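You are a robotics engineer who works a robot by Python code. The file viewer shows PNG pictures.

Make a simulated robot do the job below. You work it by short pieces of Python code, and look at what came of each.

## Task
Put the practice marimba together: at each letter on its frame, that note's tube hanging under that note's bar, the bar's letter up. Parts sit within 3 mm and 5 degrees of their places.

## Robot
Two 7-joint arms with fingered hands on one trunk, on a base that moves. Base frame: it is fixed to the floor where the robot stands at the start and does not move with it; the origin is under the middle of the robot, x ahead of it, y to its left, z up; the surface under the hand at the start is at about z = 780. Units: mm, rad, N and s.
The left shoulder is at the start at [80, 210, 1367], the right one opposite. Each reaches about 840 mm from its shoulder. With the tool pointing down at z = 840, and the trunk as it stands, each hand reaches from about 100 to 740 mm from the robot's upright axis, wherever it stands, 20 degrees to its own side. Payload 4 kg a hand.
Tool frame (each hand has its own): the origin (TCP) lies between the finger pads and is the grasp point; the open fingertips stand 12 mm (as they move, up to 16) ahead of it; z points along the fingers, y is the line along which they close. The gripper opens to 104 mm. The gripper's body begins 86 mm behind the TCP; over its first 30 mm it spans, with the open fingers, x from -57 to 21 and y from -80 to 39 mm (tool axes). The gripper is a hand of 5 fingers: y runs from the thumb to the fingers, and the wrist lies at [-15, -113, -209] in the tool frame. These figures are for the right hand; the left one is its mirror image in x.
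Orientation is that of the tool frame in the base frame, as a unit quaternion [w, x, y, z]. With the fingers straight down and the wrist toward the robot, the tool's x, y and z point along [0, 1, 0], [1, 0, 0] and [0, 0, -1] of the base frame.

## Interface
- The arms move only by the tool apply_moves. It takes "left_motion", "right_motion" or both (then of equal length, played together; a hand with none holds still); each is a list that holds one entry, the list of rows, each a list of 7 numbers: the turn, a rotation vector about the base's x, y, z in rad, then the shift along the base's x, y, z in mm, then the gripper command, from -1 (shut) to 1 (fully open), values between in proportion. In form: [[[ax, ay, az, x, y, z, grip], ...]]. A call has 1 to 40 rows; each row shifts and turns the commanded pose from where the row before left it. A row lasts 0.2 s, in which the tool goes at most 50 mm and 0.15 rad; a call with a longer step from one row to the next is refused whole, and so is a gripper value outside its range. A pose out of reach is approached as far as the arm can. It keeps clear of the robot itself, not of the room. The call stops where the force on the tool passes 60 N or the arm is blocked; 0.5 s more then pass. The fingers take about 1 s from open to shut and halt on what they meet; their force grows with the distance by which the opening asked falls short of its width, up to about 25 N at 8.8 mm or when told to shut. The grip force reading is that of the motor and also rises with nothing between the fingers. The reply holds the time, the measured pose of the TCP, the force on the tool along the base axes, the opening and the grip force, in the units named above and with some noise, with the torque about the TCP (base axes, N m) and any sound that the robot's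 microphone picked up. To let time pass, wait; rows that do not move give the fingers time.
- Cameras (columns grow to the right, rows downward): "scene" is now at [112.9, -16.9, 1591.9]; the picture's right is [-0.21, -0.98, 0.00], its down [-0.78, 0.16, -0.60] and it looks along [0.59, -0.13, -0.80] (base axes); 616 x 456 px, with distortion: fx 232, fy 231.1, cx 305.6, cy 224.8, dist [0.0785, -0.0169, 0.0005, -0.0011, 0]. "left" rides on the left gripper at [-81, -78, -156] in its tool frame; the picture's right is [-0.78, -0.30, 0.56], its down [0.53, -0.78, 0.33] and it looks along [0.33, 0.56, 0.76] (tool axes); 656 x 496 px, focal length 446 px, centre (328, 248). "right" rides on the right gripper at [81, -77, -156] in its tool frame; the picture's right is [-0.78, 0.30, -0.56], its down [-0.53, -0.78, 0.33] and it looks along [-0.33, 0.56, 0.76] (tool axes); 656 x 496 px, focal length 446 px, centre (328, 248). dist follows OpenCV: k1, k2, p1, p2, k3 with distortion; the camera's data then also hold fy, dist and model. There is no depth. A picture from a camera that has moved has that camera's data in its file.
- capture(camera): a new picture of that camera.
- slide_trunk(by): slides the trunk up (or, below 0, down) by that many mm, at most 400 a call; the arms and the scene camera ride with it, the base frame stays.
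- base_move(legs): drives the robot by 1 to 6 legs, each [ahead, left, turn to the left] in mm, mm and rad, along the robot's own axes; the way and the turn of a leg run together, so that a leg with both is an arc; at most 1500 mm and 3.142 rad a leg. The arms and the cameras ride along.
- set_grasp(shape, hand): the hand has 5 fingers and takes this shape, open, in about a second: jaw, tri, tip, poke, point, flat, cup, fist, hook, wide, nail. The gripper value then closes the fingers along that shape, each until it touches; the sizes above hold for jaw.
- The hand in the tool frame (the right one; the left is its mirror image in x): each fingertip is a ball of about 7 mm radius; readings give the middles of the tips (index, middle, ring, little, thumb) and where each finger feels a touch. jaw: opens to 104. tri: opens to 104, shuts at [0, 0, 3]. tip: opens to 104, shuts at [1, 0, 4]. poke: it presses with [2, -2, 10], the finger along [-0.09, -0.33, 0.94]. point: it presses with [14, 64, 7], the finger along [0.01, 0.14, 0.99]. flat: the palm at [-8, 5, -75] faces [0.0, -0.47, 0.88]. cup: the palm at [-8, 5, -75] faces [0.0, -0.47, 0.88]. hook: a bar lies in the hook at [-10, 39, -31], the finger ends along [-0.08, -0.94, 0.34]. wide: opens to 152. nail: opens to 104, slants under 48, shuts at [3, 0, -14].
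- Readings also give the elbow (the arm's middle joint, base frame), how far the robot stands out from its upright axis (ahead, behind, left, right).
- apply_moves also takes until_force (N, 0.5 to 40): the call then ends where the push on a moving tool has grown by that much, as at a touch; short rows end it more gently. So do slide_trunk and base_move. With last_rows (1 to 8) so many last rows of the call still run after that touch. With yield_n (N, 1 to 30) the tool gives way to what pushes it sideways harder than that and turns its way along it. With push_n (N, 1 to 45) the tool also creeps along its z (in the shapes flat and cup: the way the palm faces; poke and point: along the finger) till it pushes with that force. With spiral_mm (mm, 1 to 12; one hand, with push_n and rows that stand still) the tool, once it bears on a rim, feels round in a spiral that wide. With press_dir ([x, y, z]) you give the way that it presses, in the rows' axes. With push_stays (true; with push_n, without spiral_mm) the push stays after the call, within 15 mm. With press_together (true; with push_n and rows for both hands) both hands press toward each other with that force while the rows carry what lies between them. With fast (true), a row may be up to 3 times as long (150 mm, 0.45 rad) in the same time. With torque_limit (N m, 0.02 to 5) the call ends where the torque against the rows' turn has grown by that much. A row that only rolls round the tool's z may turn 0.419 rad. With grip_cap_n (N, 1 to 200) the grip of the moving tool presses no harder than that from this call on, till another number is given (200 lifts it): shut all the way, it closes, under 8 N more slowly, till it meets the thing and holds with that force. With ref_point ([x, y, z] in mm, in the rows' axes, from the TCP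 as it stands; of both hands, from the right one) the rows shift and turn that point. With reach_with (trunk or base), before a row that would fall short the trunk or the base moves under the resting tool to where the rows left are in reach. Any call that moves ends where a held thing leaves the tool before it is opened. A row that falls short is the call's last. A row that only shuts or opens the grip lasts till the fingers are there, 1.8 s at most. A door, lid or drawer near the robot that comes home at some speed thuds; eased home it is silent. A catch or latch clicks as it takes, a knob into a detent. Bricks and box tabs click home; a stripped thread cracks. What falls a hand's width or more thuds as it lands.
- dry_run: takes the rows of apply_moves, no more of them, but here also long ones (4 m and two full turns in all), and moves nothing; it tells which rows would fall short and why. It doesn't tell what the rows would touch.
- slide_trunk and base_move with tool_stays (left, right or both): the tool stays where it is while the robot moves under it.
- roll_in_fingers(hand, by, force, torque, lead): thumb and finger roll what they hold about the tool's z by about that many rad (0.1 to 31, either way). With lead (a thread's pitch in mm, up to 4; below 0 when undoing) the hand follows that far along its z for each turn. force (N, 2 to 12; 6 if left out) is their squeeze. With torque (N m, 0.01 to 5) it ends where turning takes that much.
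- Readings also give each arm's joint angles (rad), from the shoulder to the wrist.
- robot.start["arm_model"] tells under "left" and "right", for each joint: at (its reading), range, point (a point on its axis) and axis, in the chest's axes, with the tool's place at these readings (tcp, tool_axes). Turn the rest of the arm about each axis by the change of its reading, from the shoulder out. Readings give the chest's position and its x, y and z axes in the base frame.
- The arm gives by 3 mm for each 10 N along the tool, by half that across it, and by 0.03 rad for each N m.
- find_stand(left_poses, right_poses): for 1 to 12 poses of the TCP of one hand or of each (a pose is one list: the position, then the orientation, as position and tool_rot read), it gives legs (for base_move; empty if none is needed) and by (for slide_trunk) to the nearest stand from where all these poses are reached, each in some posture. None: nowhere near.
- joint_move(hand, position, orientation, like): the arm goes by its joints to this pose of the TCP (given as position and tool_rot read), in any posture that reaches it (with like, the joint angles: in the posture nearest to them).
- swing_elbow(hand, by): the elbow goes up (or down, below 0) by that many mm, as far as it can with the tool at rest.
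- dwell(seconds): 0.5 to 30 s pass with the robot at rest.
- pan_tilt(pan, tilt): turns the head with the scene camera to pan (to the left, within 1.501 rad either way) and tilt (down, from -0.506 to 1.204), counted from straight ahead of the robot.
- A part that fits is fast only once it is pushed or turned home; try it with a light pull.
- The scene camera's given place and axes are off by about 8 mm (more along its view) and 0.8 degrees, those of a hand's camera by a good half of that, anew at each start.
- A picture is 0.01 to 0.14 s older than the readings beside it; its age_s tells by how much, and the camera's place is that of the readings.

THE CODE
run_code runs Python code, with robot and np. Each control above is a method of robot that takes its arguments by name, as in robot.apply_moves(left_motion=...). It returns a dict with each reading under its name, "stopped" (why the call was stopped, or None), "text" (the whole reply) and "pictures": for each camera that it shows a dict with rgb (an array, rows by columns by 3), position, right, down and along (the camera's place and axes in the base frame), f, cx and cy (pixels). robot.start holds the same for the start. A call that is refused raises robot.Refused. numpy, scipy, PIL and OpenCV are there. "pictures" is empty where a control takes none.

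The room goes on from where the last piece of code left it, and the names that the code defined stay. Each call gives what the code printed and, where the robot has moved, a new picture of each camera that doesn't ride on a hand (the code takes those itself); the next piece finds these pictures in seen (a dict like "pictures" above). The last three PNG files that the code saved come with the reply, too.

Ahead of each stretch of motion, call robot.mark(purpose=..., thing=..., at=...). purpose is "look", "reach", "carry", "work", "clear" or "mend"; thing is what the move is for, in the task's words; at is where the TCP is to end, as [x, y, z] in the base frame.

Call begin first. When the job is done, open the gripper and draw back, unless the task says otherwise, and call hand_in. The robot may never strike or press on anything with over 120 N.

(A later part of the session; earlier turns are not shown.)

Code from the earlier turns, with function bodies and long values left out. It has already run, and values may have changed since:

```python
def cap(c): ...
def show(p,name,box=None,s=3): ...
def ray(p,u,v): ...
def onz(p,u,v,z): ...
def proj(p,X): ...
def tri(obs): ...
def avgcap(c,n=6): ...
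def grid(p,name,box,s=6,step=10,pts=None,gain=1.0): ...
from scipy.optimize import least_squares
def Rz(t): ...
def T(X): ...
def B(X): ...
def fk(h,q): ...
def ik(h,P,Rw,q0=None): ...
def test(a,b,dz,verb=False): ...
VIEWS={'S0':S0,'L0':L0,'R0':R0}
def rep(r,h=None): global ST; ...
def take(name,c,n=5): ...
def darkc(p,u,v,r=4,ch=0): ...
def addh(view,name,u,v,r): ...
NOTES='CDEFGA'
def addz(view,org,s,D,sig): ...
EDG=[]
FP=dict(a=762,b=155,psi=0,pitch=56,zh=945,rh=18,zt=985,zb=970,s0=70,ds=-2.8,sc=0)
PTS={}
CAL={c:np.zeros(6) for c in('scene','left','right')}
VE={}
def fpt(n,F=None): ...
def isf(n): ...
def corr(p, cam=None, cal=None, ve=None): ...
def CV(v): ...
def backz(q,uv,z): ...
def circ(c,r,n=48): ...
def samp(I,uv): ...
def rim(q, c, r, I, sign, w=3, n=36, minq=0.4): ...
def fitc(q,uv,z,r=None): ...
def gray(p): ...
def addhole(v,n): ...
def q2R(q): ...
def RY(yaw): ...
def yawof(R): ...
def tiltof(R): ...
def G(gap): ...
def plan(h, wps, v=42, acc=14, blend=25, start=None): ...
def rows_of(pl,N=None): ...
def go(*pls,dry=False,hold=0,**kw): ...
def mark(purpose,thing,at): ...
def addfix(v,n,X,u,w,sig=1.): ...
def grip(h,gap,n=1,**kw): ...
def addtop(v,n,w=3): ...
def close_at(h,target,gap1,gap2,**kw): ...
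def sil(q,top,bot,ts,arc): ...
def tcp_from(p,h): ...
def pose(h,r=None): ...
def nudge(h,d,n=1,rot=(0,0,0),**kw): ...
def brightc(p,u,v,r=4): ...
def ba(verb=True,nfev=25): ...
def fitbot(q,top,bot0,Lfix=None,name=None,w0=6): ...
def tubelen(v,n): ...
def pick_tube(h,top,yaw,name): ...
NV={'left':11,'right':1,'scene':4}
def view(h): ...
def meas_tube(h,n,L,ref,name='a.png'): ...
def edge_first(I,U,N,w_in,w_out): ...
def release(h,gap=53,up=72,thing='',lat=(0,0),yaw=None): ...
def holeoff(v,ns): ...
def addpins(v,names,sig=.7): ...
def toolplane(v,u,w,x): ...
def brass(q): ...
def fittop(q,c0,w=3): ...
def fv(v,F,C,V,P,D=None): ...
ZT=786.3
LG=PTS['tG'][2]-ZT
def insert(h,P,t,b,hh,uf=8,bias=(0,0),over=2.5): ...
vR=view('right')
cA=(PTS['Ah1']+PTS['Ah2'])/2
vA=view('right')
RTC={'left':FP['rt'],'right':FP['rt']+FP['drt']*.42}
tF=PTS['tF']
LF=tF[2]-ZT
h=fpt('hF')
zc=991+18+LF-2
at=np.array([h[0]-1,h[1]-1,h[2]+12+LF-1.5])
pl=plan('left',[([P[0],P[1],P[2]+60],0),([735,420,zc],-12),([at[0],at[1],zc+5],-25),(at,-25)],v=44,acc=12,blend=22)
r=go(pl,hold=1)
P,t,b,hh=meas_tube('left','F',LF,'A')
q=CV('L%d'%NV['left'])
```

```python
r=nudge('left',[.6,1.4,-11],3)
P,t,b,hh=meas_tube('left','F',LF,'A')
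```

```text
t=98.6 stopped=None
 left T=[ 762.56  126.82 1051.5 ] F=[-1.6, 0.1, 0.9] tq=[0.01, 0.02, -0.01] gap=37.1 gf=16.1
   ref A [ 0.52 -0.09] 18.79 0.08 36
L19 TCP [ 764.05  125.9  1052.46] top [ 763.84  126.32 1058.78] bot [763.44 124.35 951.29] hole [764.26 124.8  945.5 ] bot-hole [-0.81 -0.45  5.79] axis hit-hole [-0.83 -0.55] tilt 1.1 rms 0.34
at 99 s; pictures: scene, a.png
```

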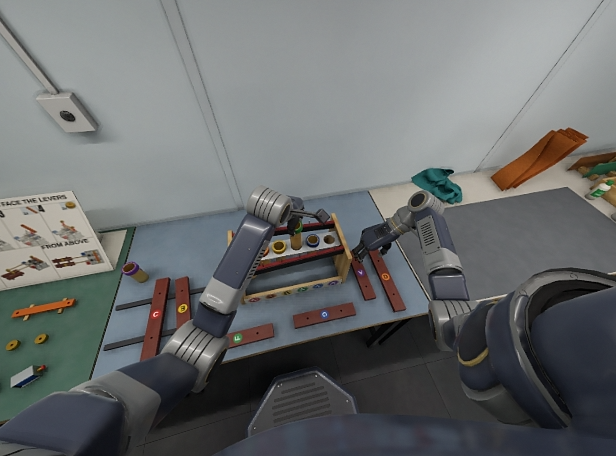

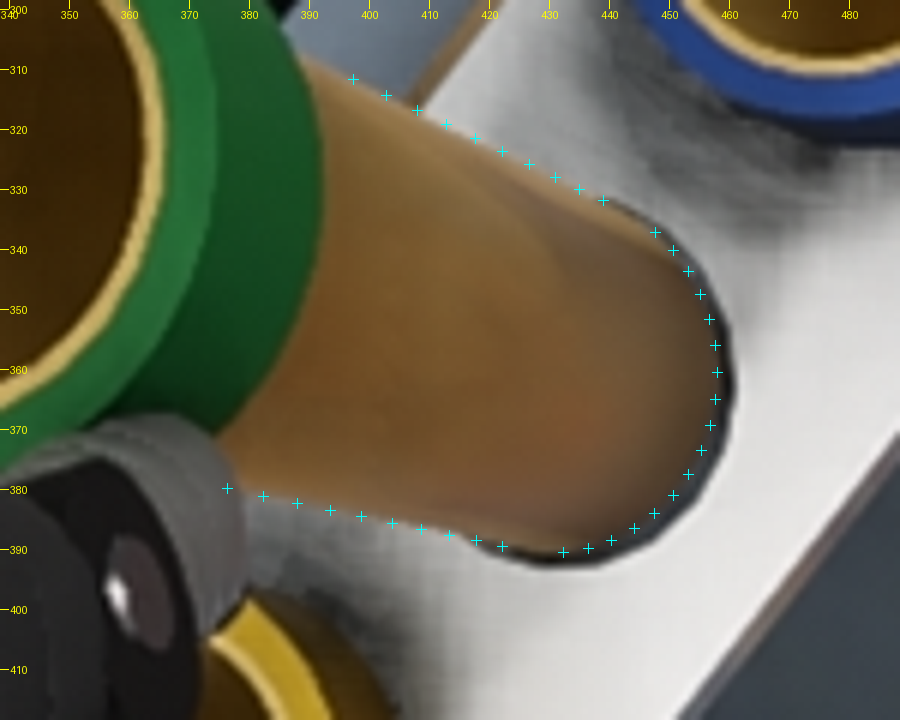

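```python
r=insert('left',P,t,b,hh,bias=(-.35,-.1),over=1.0)
```

```text
t=99.8 stopped=stopped in row 3 (left hand): the force on the tool changed by as much as was asked; the commanded pose now lies on the row's line, as far along as the tool got
 left T=[ 765.1   127.21 1052.6 ] F=[0.8, 0.5, 0.9] tq=[-0.01, 0.02, 0.01] gap=37.1 gf=16.6
   left yaw -24.70 tilt [-0.1, -0.21] q [-0.356, 0.574, -0.319, 1.51, 0.012, -1.424, 0.269]
   ["left joints allow a turn about the tool's z of: [2.269, -2.094]", "stopped in row 3 (left hand): the force on the tool changed by as much as was asked; the commanded pose now lies on the row's line, as far along as the tool got"]
L20 TCP [ 765.57  125.99 1049.92] top [ 766.08  127.3  1056.32] top-hole [  1.82   2.5  110.82] [[-6.8, 22.1, 4.4], [6.8, 22.2, 3.2], None, None, [0.7, -20.4, 3.2]]
at 100 s; pictures: scene, a.png
```

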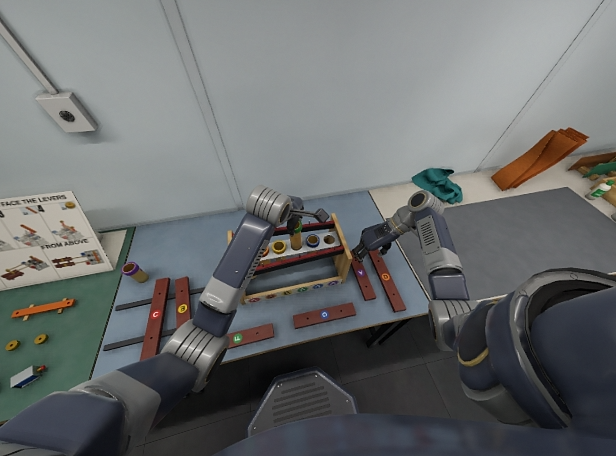

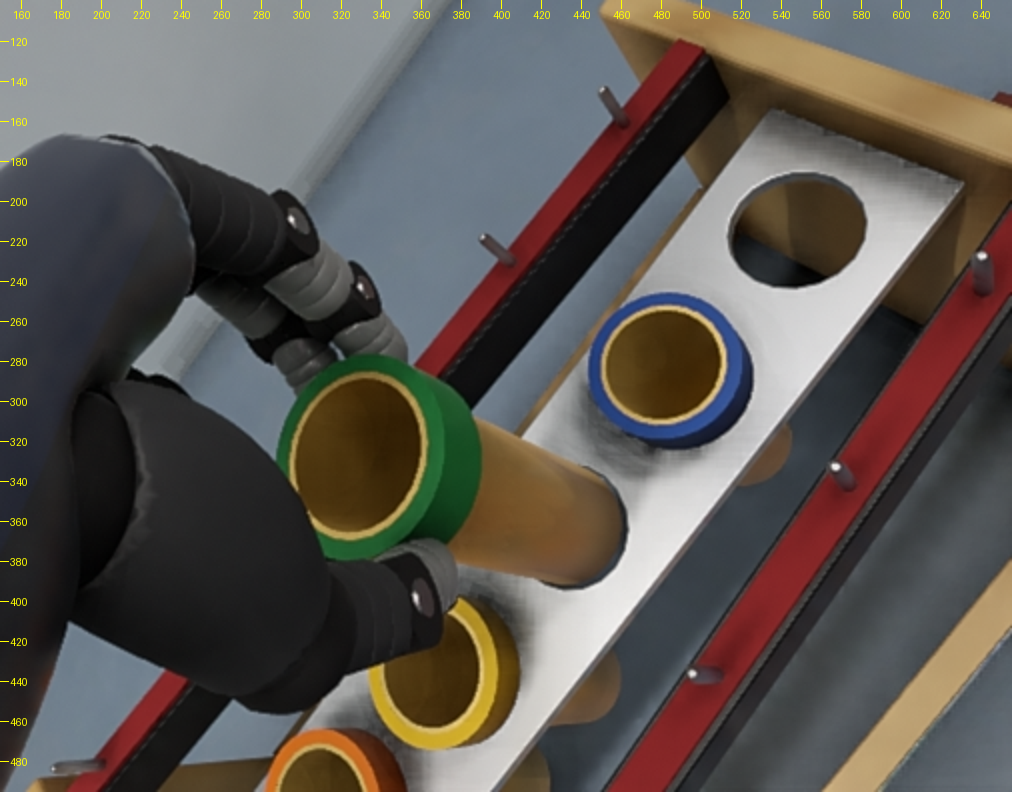

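```python
def meas_z(v,n,L,ref,ztop,name='a.png'):
    q=CV(v);P,R=tcp_from(VIEWS[v],q['cam']);t=fittop(q,P+R@[2 if q['cam']=='left' else -2,1,-3.5],4);print('free top',t,'TCP',P)
    o=q['position'];t=o+(t-o)*(ztop-o[2])/(t[2]-o[2])
    b,e=fitbot(q,t,t-[0,0,L],L,name,w0=8);hh=fpt('h'+n)+holeoff(v,ref);print(v,'top',t,'bot',b,'bot-hole',b-hh,'rms',np.sqrt(np.mean(e**2)).round(2));return P,t,b,hh
P,t,b,hh=meas_z('L20','F',LF,'A',945.5+LF)
meas_z('L19','F',LF,'A',945.5+LF+1,'b.png');
```

```text
free top [ 766.04  127.27 1056.38] TCP [ 765.57  125.99 1049.92]
   ref A [-0.51 -0.1 ] 18.67 0.08 36
L20 top [ 768.34  128.12 1053.02] bot [764.38 124.42 945.64] bot-hole [ 1.16 -0.37  0.14] rms 0.35
free top [ 763.84  126.32 1058.78] TCP [ 764.05  125.9  1052.46]
   ref A [ 0.52 -0.09] 18.79 0.08 36
L19 top [ 767.08  127.5  1054.02] bot [764.8  124.83 946.56] bot-hole [0.54 0.03 1.06] rms 0.34
at 100 s; pictures: a.png, b.png
```

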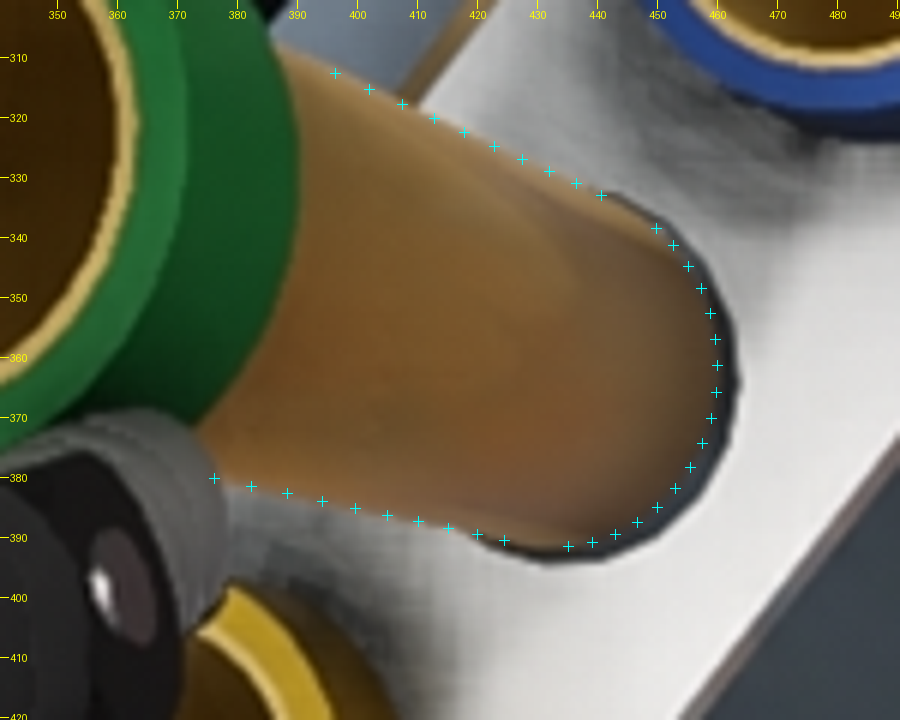

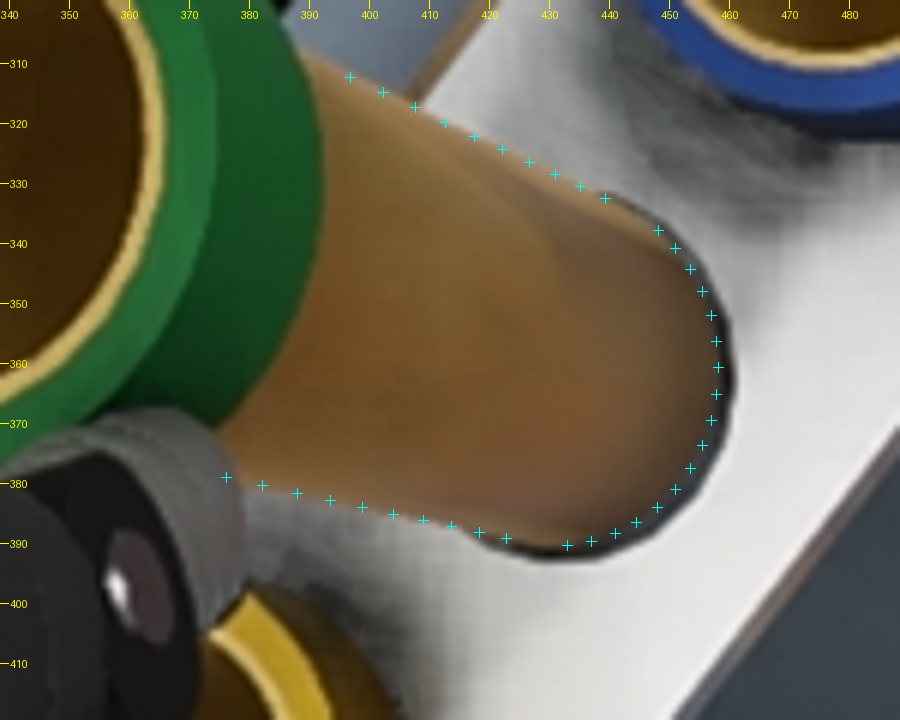

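```python
mark('mend','F tube',P+[-1,.3,2])
r=nudge('left',[-1.0,.3,2.5],2)
v=view('left');P,t,b,hh=meas_z(v,'F',LF,'A',945.5+LF+1.8)
```

```text
t=100.6 stopped=None
 left T=[ 762.54  129.52 1053.4 ] F=[0.0, 0.7, -0.8] tq=[0.01, 0.03, 0.0] gap=37.1 gf=16.7
free top [ 763.18  127.93 1060.94] TCP [ 763.55  127.34 1053.74]
   ref A [ 1.24 -0.22] 18.76 0.09 36
L21 top [ 767.38  129.47 1054.82] bot [764.26 126.4  947.39] bot-hole [-0.72  1.73  1.89] rms 0.51
at 101 s; pictures: scene, a.png
```

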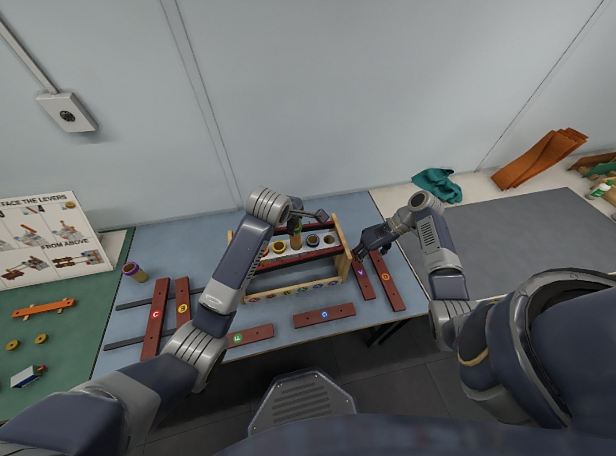

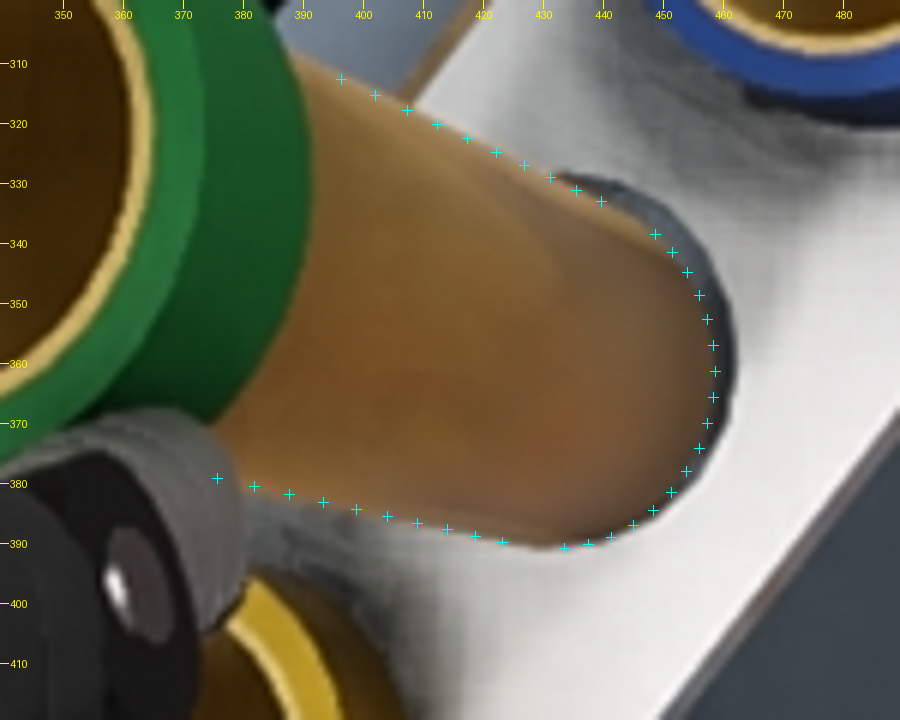

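```python
r=nudge('left',[.6,-1.3,-1.5],2)
v=view('left');P,t,b,hh=meas_z(v,'F',LF,'A',945.5+LF+1.5)
print(r.get('left_mean force'))
```

```text
t=101.2 stopped=None
 left T=[ 764.21  126.74 1051.9 ] F=[-0.3, -0.7, -1.4] tq=[0.02, 0.0, 0.02] gap=37.1 gf=16.1
free top [ 763.66  126.15 1058.26] TCP [ 763.99  125.55 1051.15]
   ref A [ 1.07 -0.95] 18.78 0.06 36
L22 top [ 766.22  127.09 1054.52] bot [764.05 124.36 947.06] bot-hole [-0.75  0.41  1.56] rms 0.34
None
at 101 s; pictures: scene, a.png
```

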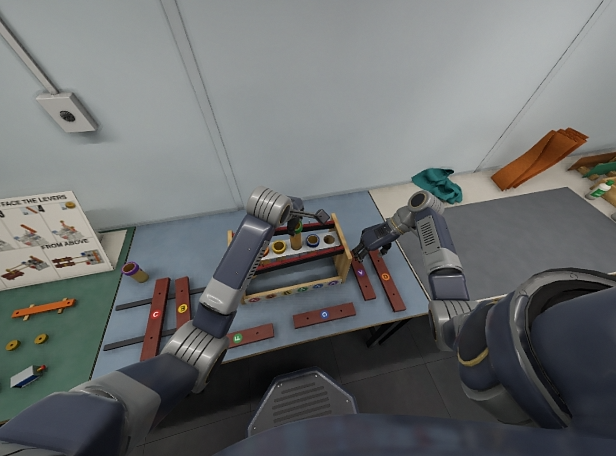

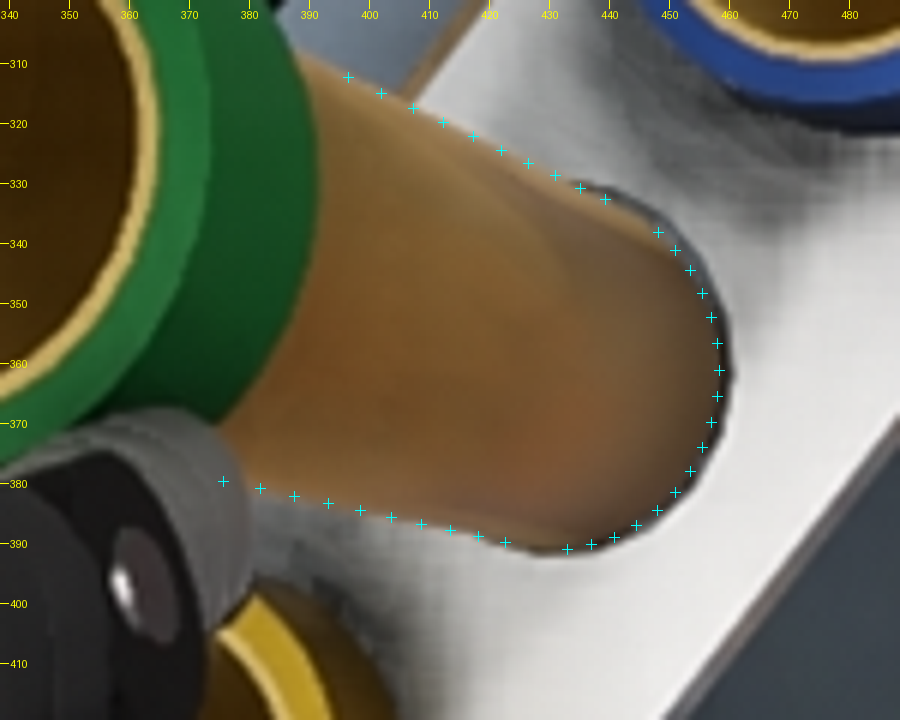

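```python
mark('carry','F tube',[763,123,958])
r=insert('left',P,t,b,hh,bias=(-.6,.3),over=2.5)
```

```text
t=105.7 stopped=None
 left T=[761.53 125.11 957.8 ] F=[0.4, 1.4, 3.3] tq=[0.03, 0.04, 0.01] gap=36.4 gf=14.1
   left yaw -24.61 tilt [-0.08, -0.26] q [-0.358, 0.443, -0.337, 1.351, -0.037, -1.141, 0.295]
   ["left joints allow a turn about the tool's z of: [1.92, -1.92]"]
L23 TCP [762.17 123.61 957.73] top [763.44 124.83 963.48] top-hole [-1.37  0.88 17.99] [[-8.0, 23.0, 5.1], [8.0, 23.0, 4.3], None, None, [0.0, -20.9, 4.6]]
at 106 s; pictures: scene, a.png
```

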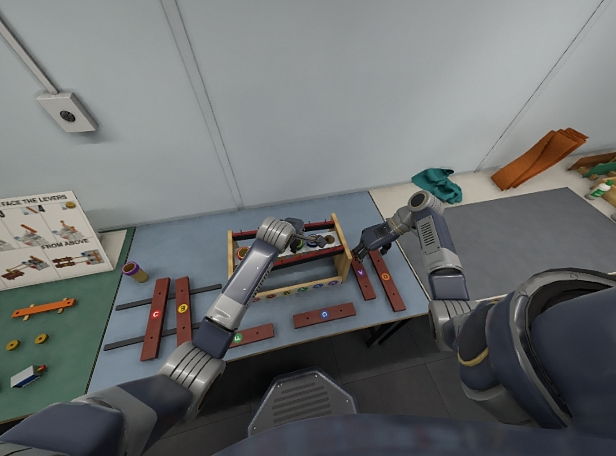

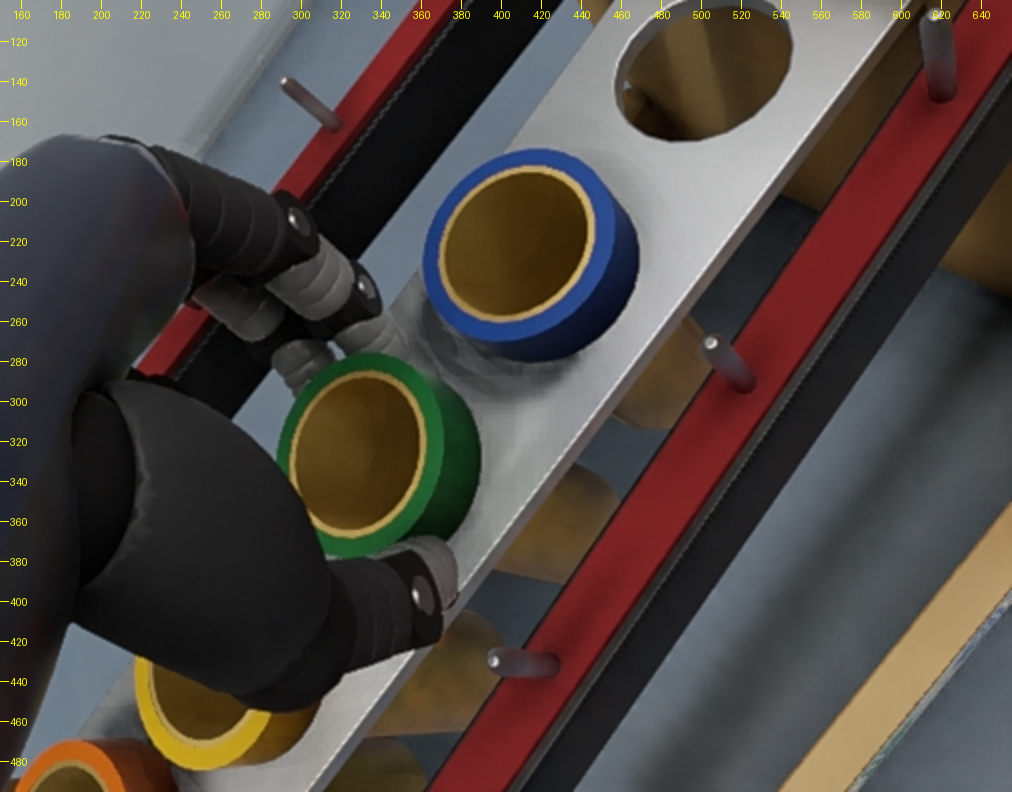

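```python
RTC['left']=16.42
print('card corner',onz(CV('L11'),276,149,ZT),onz(CV('L0'),276.5,124,ZT),'top',tri([(CV('S0'),179.5,110.5),(CV('S4'),73,191)]))
r=release('left',gap=50,thing='F tube')
vL=view('left')
tA=PTS['tA'];mark('reach','A tube',tA-[0,0,3])
pl=plan('left',[([tA[0]-25,tA[1]-130,1020],-10,G(68)),(tA+[0,0,45],0,G(68))],v=45,acc=14,blend=40)
go(pl,dry=True)
```

```text
card corner [908.57 780.84 786.3 ] [908.55 781.64 786.3 ] top (array([1043.73,  765.75, 1052.08]), [2.2, 2.2])
t=108.6 stopped=None
 left T=[ 761.58  125.24 1031.3 ] F=[-0.1, -0.1, 0.1] tq=[0.04, 0.04, -0.04] gap=49.5 gf=0.2
every row is in reach
left fingertips at the last pose, as now bent (base frame): [[1068.0, 286.0, 907.0], [1075.0, 303.0, 907.0], [1045.0, 333.0, 966.0], [1048.0, 344.0, 973.0], [1011.0, 319.0, 908.0]]
at 109 s; pictures: scene
```

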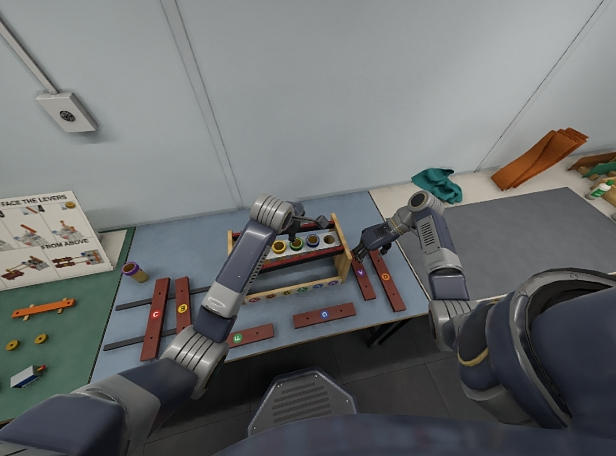

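```python
r=go(pl)
vT=view('left');addtop(vT,'tA');q=CV(vT)
c=PTS['tA'];uv=rim(q,c,16.2,gray(q),1,2,n=36);x,e=fitc(q,uv,c[2]);print(x,e,fittop(q,c),c,pose('left')[0])
grid(q,'b.png',(150,100,656,496),2,20,pts=proj(q,circ(c,21.9,24)),gain=1.2)
assert np.linalg.norm(x[:2]-c[:2])<3 and abs(x[2]-16.25)<.3
tA=np.r_[(x[:2]+c[:2])/2,c[2]+.5];LA=tA[2]-ZT
r=pick_tube('left',tA+[0,0,2],0,'A tube')
assert r['left_grasp_force']>8
P,R=pose('left');h=fpt('hA');zc=991+18+LA
at=np.array([h[0]-1,h[1]-1,h[2]+12+LA-1.5])
mark('carry','A tube',[at[0],at[1],960])
pl=plan('left',[([P[0]-5,P[1],P[2]+60],0),([790,420,zc],-12),([at[0],at[1],zc+3],-24),(at,-24)],v=44,acc=12,blend=22)
r=go(pl,dry=True)
```

```text
t=113.1 stopped=None
 left T=[848.71 677.69 913.8 ] F=[0.5, -0.6, 1.2] tq=[0.0, 0.03, -0.02] gap=67.4 gf=0.0
   left yaw -0.18 tilt [-0.06, 0.12] q [0.574, 0.74, 0.134, 0.74, 0.368, -0.99, -0.815]
   ["left joints allow a turn about the tool's z of: [0.524, -1.745]"]
L25 tA [851.91 676.55  16.37] 0.03 20
[851.91 676.51  16.36] 0.04708001156617847 [852.22 676.82 868.26] [851.32 676.4  869.04] [851.08 676.2  913.35]
t=115.6 stopped=None
 left T=[850.3  678.55 864.8 ] F=[0.9, 0.8, 0.3] tq=[0.03, 0.01, 0.0] gap=35.1 gf=17.6
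[[-9.5, 25.6, 4.0], [10.0, 25.1, 3.3], [25.1, -7.3, -60.4], [36.0, -7.5, -67.7], [-0.1, -23.9, 2.6]] [[-6.1, 23.1, 2.9], [8.0, 20.7, 2.6], None, None, [-0.2, -19.7, 3.3]]
every row is in reach
left fingertips at the last pose, as now bent (base frame): [[722.0, -301.0, 1035.0], [735.0, -287.0, 1036.0], [723.0, -253.0, 1100.0], [730.0, -245.0, 1106.0], [693.0, -258.0, 1036.0]]
at 116 s; pictures: scene, b.png
```

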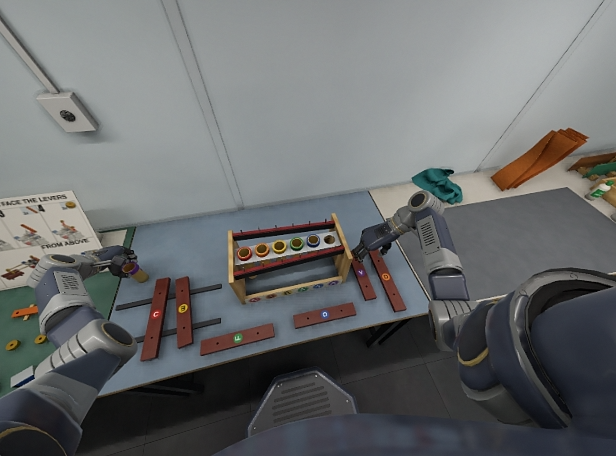

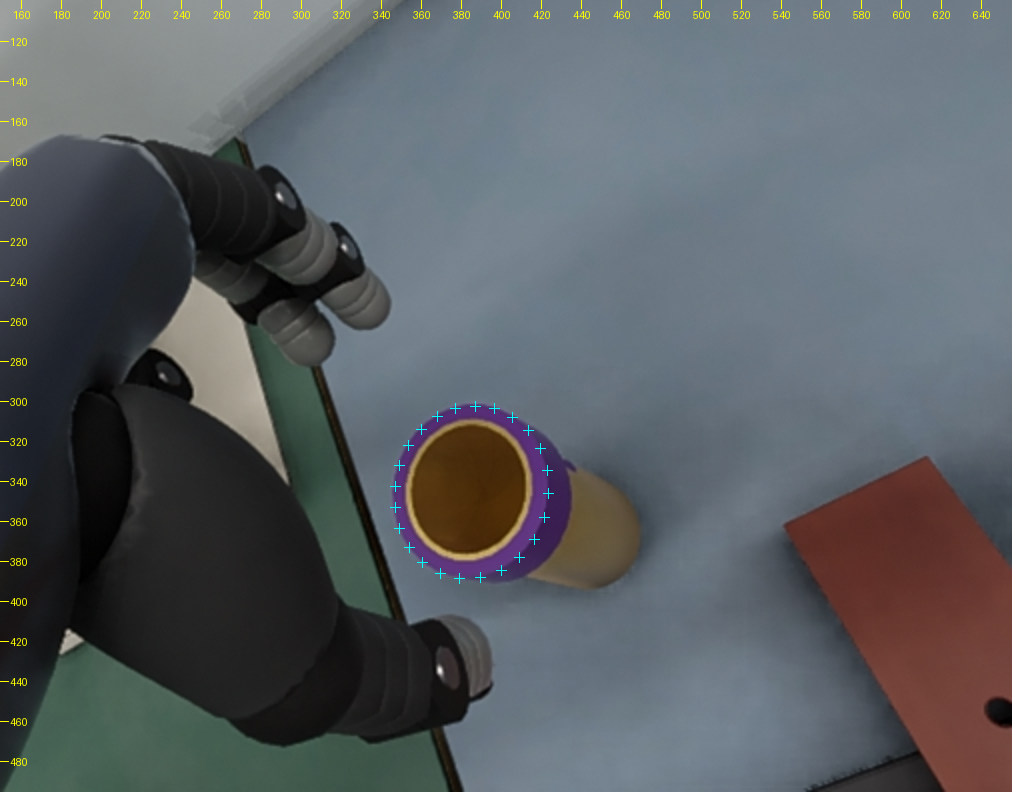

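```python
r=go(pl,hold=1);print(r['left_fingertips'])
for v in(vL,'L18','L19','L22','L23'): addtop(v,'tG2',2.5);addhole(v,'A')
addpins('L18',['ptF','ptG','ptA','qtG','qtA']);addpins('L23',['ptF','ptG','qtG']);addpins('R13',['ptF','ptG']);addhole('R13','F')
addh('R15','Ah2',150.5,306.5,9);addh('R15','Gh2',153,116.5,7);addh('R15','Gh1',225.5,30,6)
PTS['tF2']=fpt('hF')+[0,0,16];addtop(vL,'tF2')
ba()
P,t,b,hh=meas_tube('left','A',LA,'')  if False else (None,)*4
v=view('left');q=CV(v);grid(q,'b.png',(0,0,656,496),2,20,gain=1.2,pts=np.r_[proj(q,circ(fpt('hA'),18.8,24)),proj(q,[fpt(k+n) for k in('pt','qt') for n in NOTES])])
```

```text
t=121.2 stopped=None
 left T=[ 762.28   12.51 1037.2 ] F=[-0.4, 0.5, -0.7] tq=[-0.01, -0.04, -0.01] gap=35.6 gf=13.7
   left yaw -23.99 tilt [-0.06, -0.3] q [-0.599, 0.773, -0.353, 1.141, -0.066, -1.304, 0.52]
   ["left joints allow a turn about the tool's z of: [1.745, -1.222]"]
[[-9.5, 25.6, 4.0], [7.6, 25.2, 4.0], [24.6, -4.4, -66.7], [36.9, -5.1, -71.1], [0.9, -24.7, 2.6]]
L24 tG2 [766.3   69.6   16.42] 0.04 20
L24 A [765.22  13.34  18.83] [763.29  13.05 945.5 ] 0.09 24
L18 tG2 [765.17  68.35  16.35] 0.01 20
L18 A [764.06  12.07  18.8 ] [763.29  13.05 945.5 ] 0.09 24
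L19 tG2 [764.97  69.21  16.34] 0.08 20
L19 A [763.82  12.95  18.79] [763.29  13.05 945.5 ] 0.08 24
L22 tG2 [765.29  68.28  16.33] 0.04 20
L22 A [764.34  12.12  18.79] [763.29  13.05 945.5 ] 0.09 24
L23 tG2 [764.    69.09  16.34] 0.05 20
L23 A [762.96  13.    18.76] [763.29  13.05 945.5 ] 0.07 24
L18 ptF [-0.8 -1.5] 190; L18 ptG [-0.6 -2.1] 203; L18 ptA [ 0.  -2.3] 198; L18 qtG [-0.3 -1.8] 140; L18 qtA [-0.3 -1.8] 165; L23 ptF [1.3 1.7] 182; L23 ptG [1.9 0.8] 182; L23 qtG [0.1 0. ] 176; R13 ptF [-2.4 -0. ] 185; R13 ptG [-2.   0.7] 170; R13 F [763.08 125.21  18.61] [763.73 124.89 945.5 ] 0.1 24
L24 tF2 [765.63 125.72  16.37] 0.06 20
cost 150.3 2363
{'a': (764.21, 0.52), 'b': (152.98, 0.29), 'psi': (-0.0034, 0.0008), 'pitch': (55.94, 0.05), 'zh': (945.18, 0.84), 'rh': (18.79, 0.03), 'zt': (990.39, 0.82), 'zb': (970.96, 0.85), 's0': (69.73, 0.12), 'ds': (-3.06, 0.03), 'sc': (0.0, 1.0), 'rt': (16.27, 0.03), 'drt': (-0.37, 0.06), 'drh': (-0.34, 0.07)}
scene [-1.37  7.86 -9.09  5.98  3.75 -2.01] [1.57 2.1  1.2  2.52 1.83 1.27]
left [-4.5   0.37 -4.32  0.6   4.74 -3.26] [0.45 0.44 0.84 1.1  1.07 0.88]
right [-2.63  3.41  7.04 -4.36 -0.4   1.56] [0.51 0.44 0.81 1.09 1.27 0.92]
[('L2', 'qtD', [-0.1, 1.8]), ('R0', 'ptE', [1.0, -1.2])]
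at 121 s; pictures: scene, b.png
```

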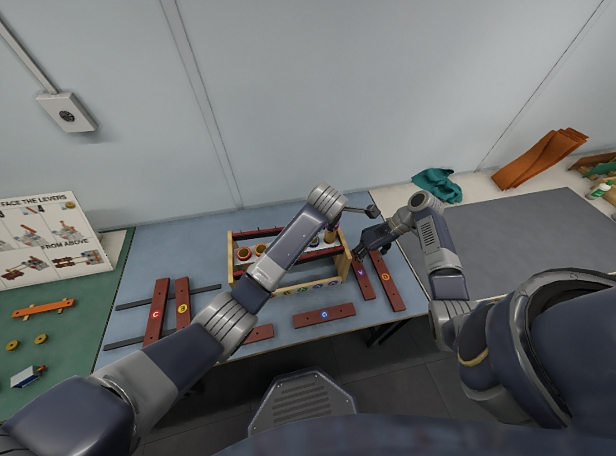

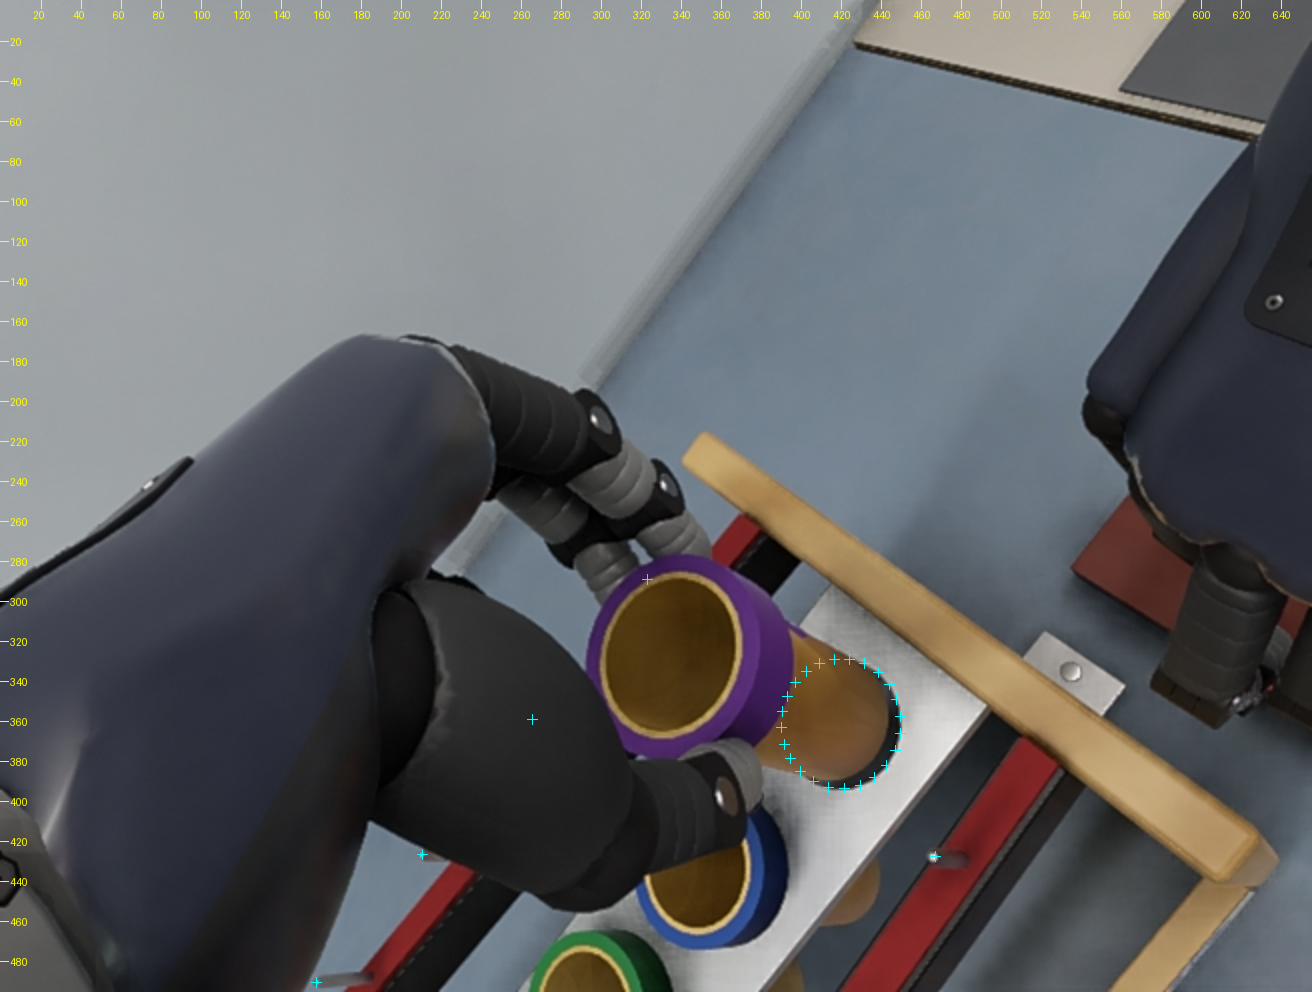

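```python
def resect(v,verb=True):
    f=lambda x:fv(v,FP,CAL,{v:x},PTS)
    s=least_squares(f,VE.get(v,np.zeros(6)),loss='soft_l1',f_scale=1.5);VE[v]=s.x;D=[];fv(v,FP,CAL,VE,PTS,D)
    if verb: print('resect',v,s.x,'n',len(s.fun),D)
def addrim(v,n,ang=None,w=2):
    # rim points with the known radius, hidden parts rejected
    q=CV(v);isb=isf(n);c=fpt(n) if isb else PTS[n];rr=FP['rh'] if isb else FP['rt']
    uv=rim(q,c,rr,gray(q),1,w,n=48,minq=.5);X,_=backz(q,uv,c[2])
    if ang is not None:
        a=np.degrees(np.arctan2(X[:,1]-c[1],X[:,0]-c[0]));ok=np.abs((a-ang[0]+180)%360-180)<ang[1];uv=uv[ok];X=X[ok]
    if len(uv)<6: return
    s=least_squares(lambda x:np.r_[np.linalg.norm(X[:,:2]-c[:2]-x,axis=1)-rr,x/30],np.zeros(2),loss='cauchy',f_scale=.15)
    ok=np.abs(s.fun[:-2])<.45;EDG[:]=[k for k in EDG if k[:2]!=(v,n)]
    if ok.sum()>=6: EDG.append((v,n,uv[ok][::2] if ok.sum()>24 else uv[ok]))
    print('  rim',n,s.x,ok.sum(),end=';')
def measA(v):
    addrim(v,'tG2');addrim(v,'tF2');addrim(v,'hA',(190,70));addpins(v,['ptA']);resect(v)
    q=CV(v);P,R=tcp_from(VIEWS[v],'left');t=fittop(q,P+R@[2,1,-3.5],4);b,e=fitbot(q,t,t-[0,0,LA],LA,'a.png',w0=8);hh=fpt('hA')
    print(v,'TCP',P,'top',t,'bot',b,'bot-hole',b-hh,'rms',np.sqrt(np.mean(e**2)).round(2));return P,t,b,hh
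P,t,b,hh=measA(v)
```

```text
rim tG2 [-0.01 -0.12] 25;  rim tF2 [-0.09 -0.09] 16;  rim hA [0.05 0.3 ] 19;L26 ptA [-0.6  0.5] 198; resect L26 [-0.02 -0.24 -0.47 -0.06 -0.08  0.14] n 56 []
L26 TCP [ 763.36   11.54 1037.2 ] top [ 762.78   11.2  1041.53] bot [762.31  11.8  958.3 ] bot-hole [-1.42 -1.33 13.11] rms 0.35
at 121 s; pictures: a.png
```

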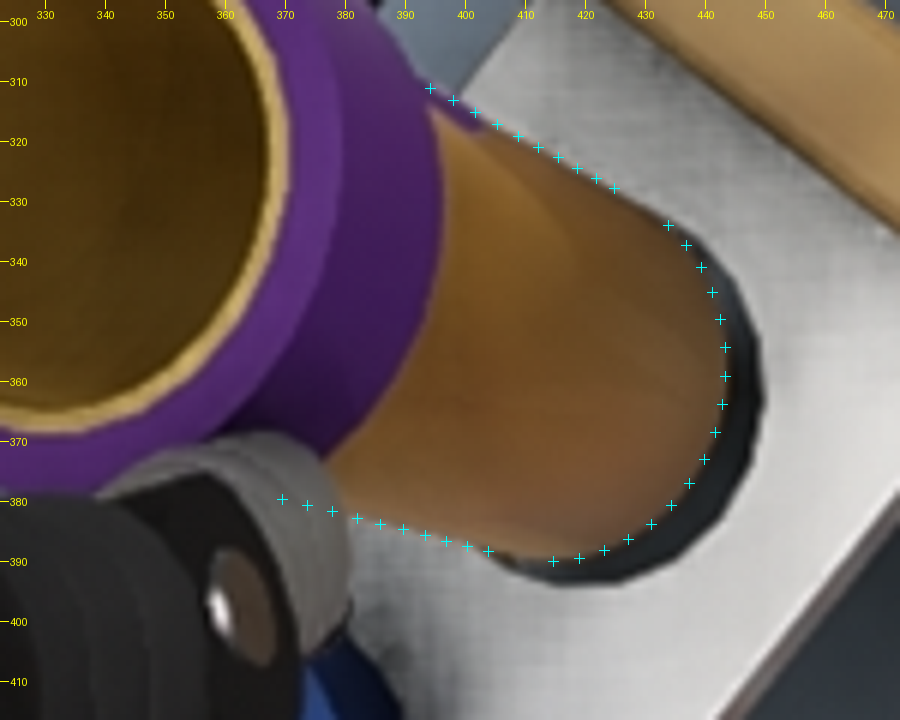

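```python
r=nudge('left',[1.0,1.1,-9],3)
v=view('left');P,t,b,hh=measA(v)
```

```text
t=122.1 stopped=None
 left T=[ 763.46   13.85 1030.1 ] F=[-0.5, 0.5, -0.8] tq=[0.01, -0.01, 0.01] gap=35.6 gf=13.7
  rim tG2 [-0.76 -1.09] 22;  rim tF2 [-0.82 -1.13] 17;  rim hA [-0.8  -0.56] 19;L27 ptA [1.7 0.7] 180; resect L27 [-0.87 -0.16 -0.36 -0.47 -1.04 -0.28] n 66 []
L27 TCP [ 763.67   12.73 1028.24] top [ 763.76   13.16 1032.88] bot [763.15  13.75 949.65] bot-hole [-0.58  0.62  4.46] rms 0.34
at 122 s; pictures: scene, a.png
```

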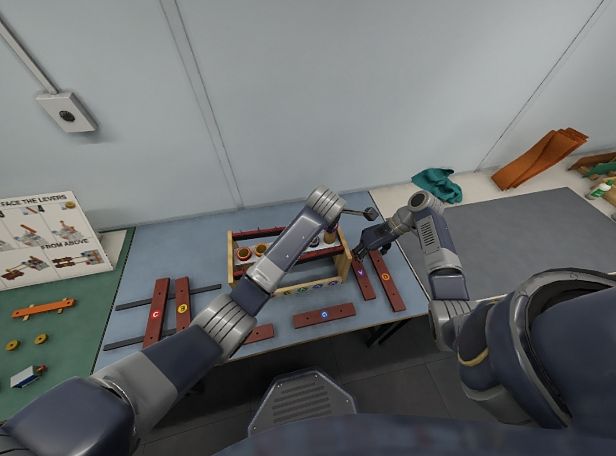

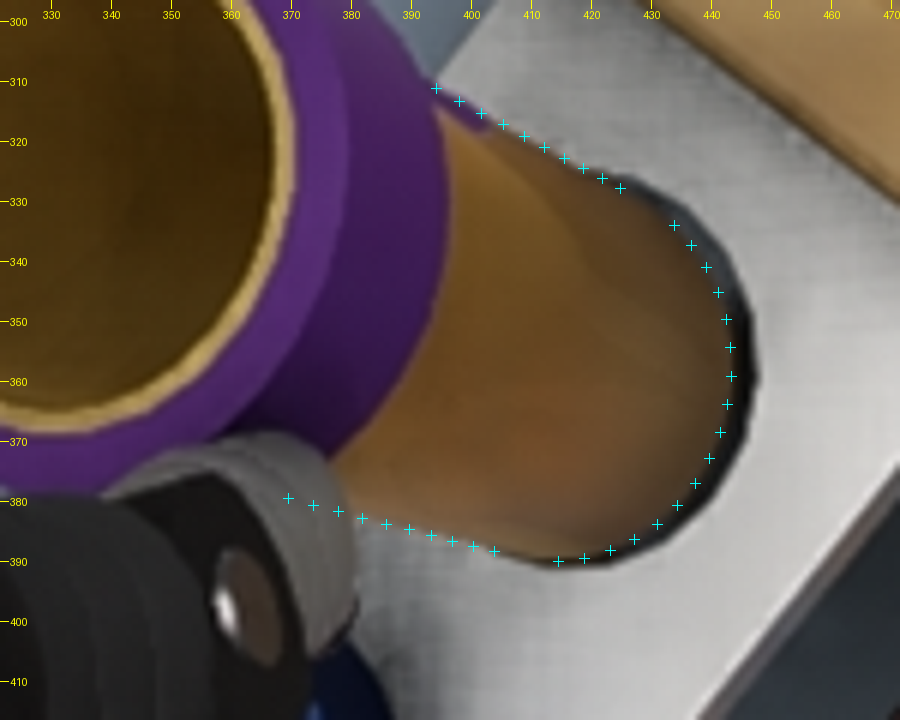

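```python
r=insert('left',P,t,b,hh,uf=7,bias=(-.3,0),over=1.5)
```

```text
t=125.6 stopped=None
 left T=[761.62  13.86 958.1 ] F=[0.5, 0.1, 3.7] tq=[0.03, 0.01, -0.03] gap=35.6 gf=13.7
   left yaw -24.00 tilt [-0.18, -0.43] q [-0.606, 0.691, -0.363, 0.995, -0.108, -1.08, 0.574]
   ["left joints allow a turn about the tool's z of: [1.396, -1.047]"]
L28 TCP [763.61  11.48 957.65] top [763.03  11.28 961.9 ] top-hole [-0.7  -1.86 16.71] [[-6.7, 21.9, 3.2], [6.1, 22.4, 4.4], None, None, [-1.3, -22.8, 5.2]]
at 126 s; pictures: scene, a.png
```

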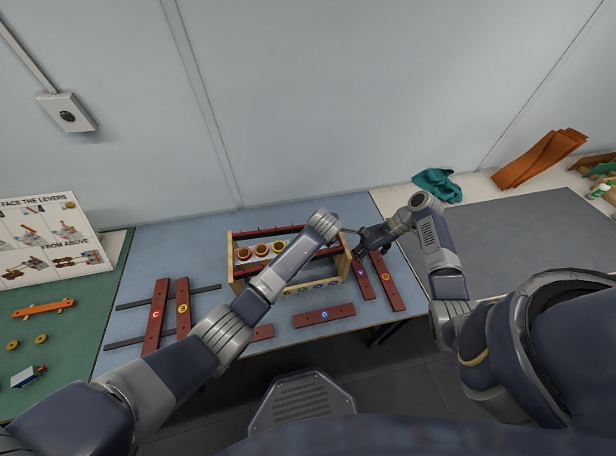

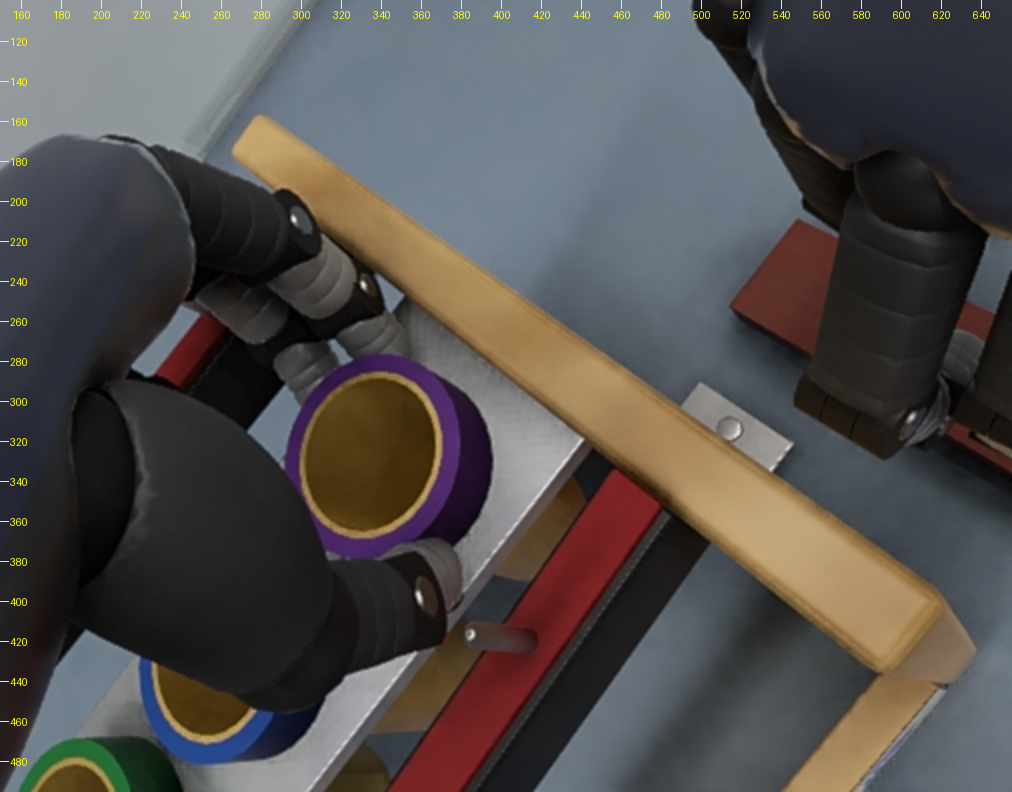

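```python
r=release('left',gap=46,thing='A tube',up=76)
vL=view('left');q=CV(vL)
grid(q,'a.png',(150,100,656,496),2,20,gain=1.2)
cF=(PTS['Fh1']+PTS['Fh2'])/2;mark('reach','F bar',cF+[0,0,2])
pl=plan('left',[([640,290,1030],-8,G(60)),([cF[0],cF[1],925],0,G(60))],v=45,acc=14,blend=40)
go(pl,dry=True);r=go(pl)
vF1=view('left')
mark('reach','A bar',cA+[0,0,2])
r=robot.slide_trunk(by=-60);rep(r);print(r['chest position'])
vF2=view('left');vA2=view('right');print(vL,vF1,vF2,vA2)
q=CV(vF2);grid(q,'b.png',(0,0,656,496),2,20,pts=proj(q,[PTS[k] for k in('Fh1','Fh2')]),gain=1.2)
q=CV(vA2);grid(q,'c.png',(0,0,656,496),2,20,pts=proj(q,[PTS[k] for k in('Ah1','Ah2')]),gain=1.2)
```

```text
t=127.9 stopped=None
 left T=[ 761.74   11.97 1032.1 ] F=[-0.5, -0.8, 0.2] tq=[-0.01, 0.06, 0.01] gap=47.3 gf=0.0
every row is in reach
left fingertips at the last pose, as now bent (base frame): [[683.0, 96.0, 921.0], [690.0, 113.0, 922.0], [661.0, 142.0, 981.0], [664.0, 153.0, 987.0], [629.0, 128.0, 922.0]]
t=131.5 stopped=None
 left T=[567.52 353.36 925.9 ] F=[0.3, -0.6, 0.9] tq=[0.0, 0.03, 0.01] gap=58.5 gf=0.0
   left yaw 0.15 tilt [0.08, 0.03] q [-0.124, -0.567, -0.11, 2.098, -0.236, -0.909, 0.297]
   ["left joints allow a turn about the tool's z of: [1.745, -1.396]"]
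t=132.8 stopped=None
 left T=[567.69 353.75 865.5 ] F=[-0.9, -0.1, -0.4] tq=[0.02, 0.03, 0.01] gap=58.5 gf=0.0
 right T=[ 687.87 -109.05  853.8 ] F=[-0.2, -0.4, 0.4] tq=[0.05, 0.01, 0.01] gap=55.3 gf=0.0
[312.1, 90.3, 1308.7]
L29 L30 L31 R16
at 133 s; pictures: scene, a.png, b.png, c.png
```

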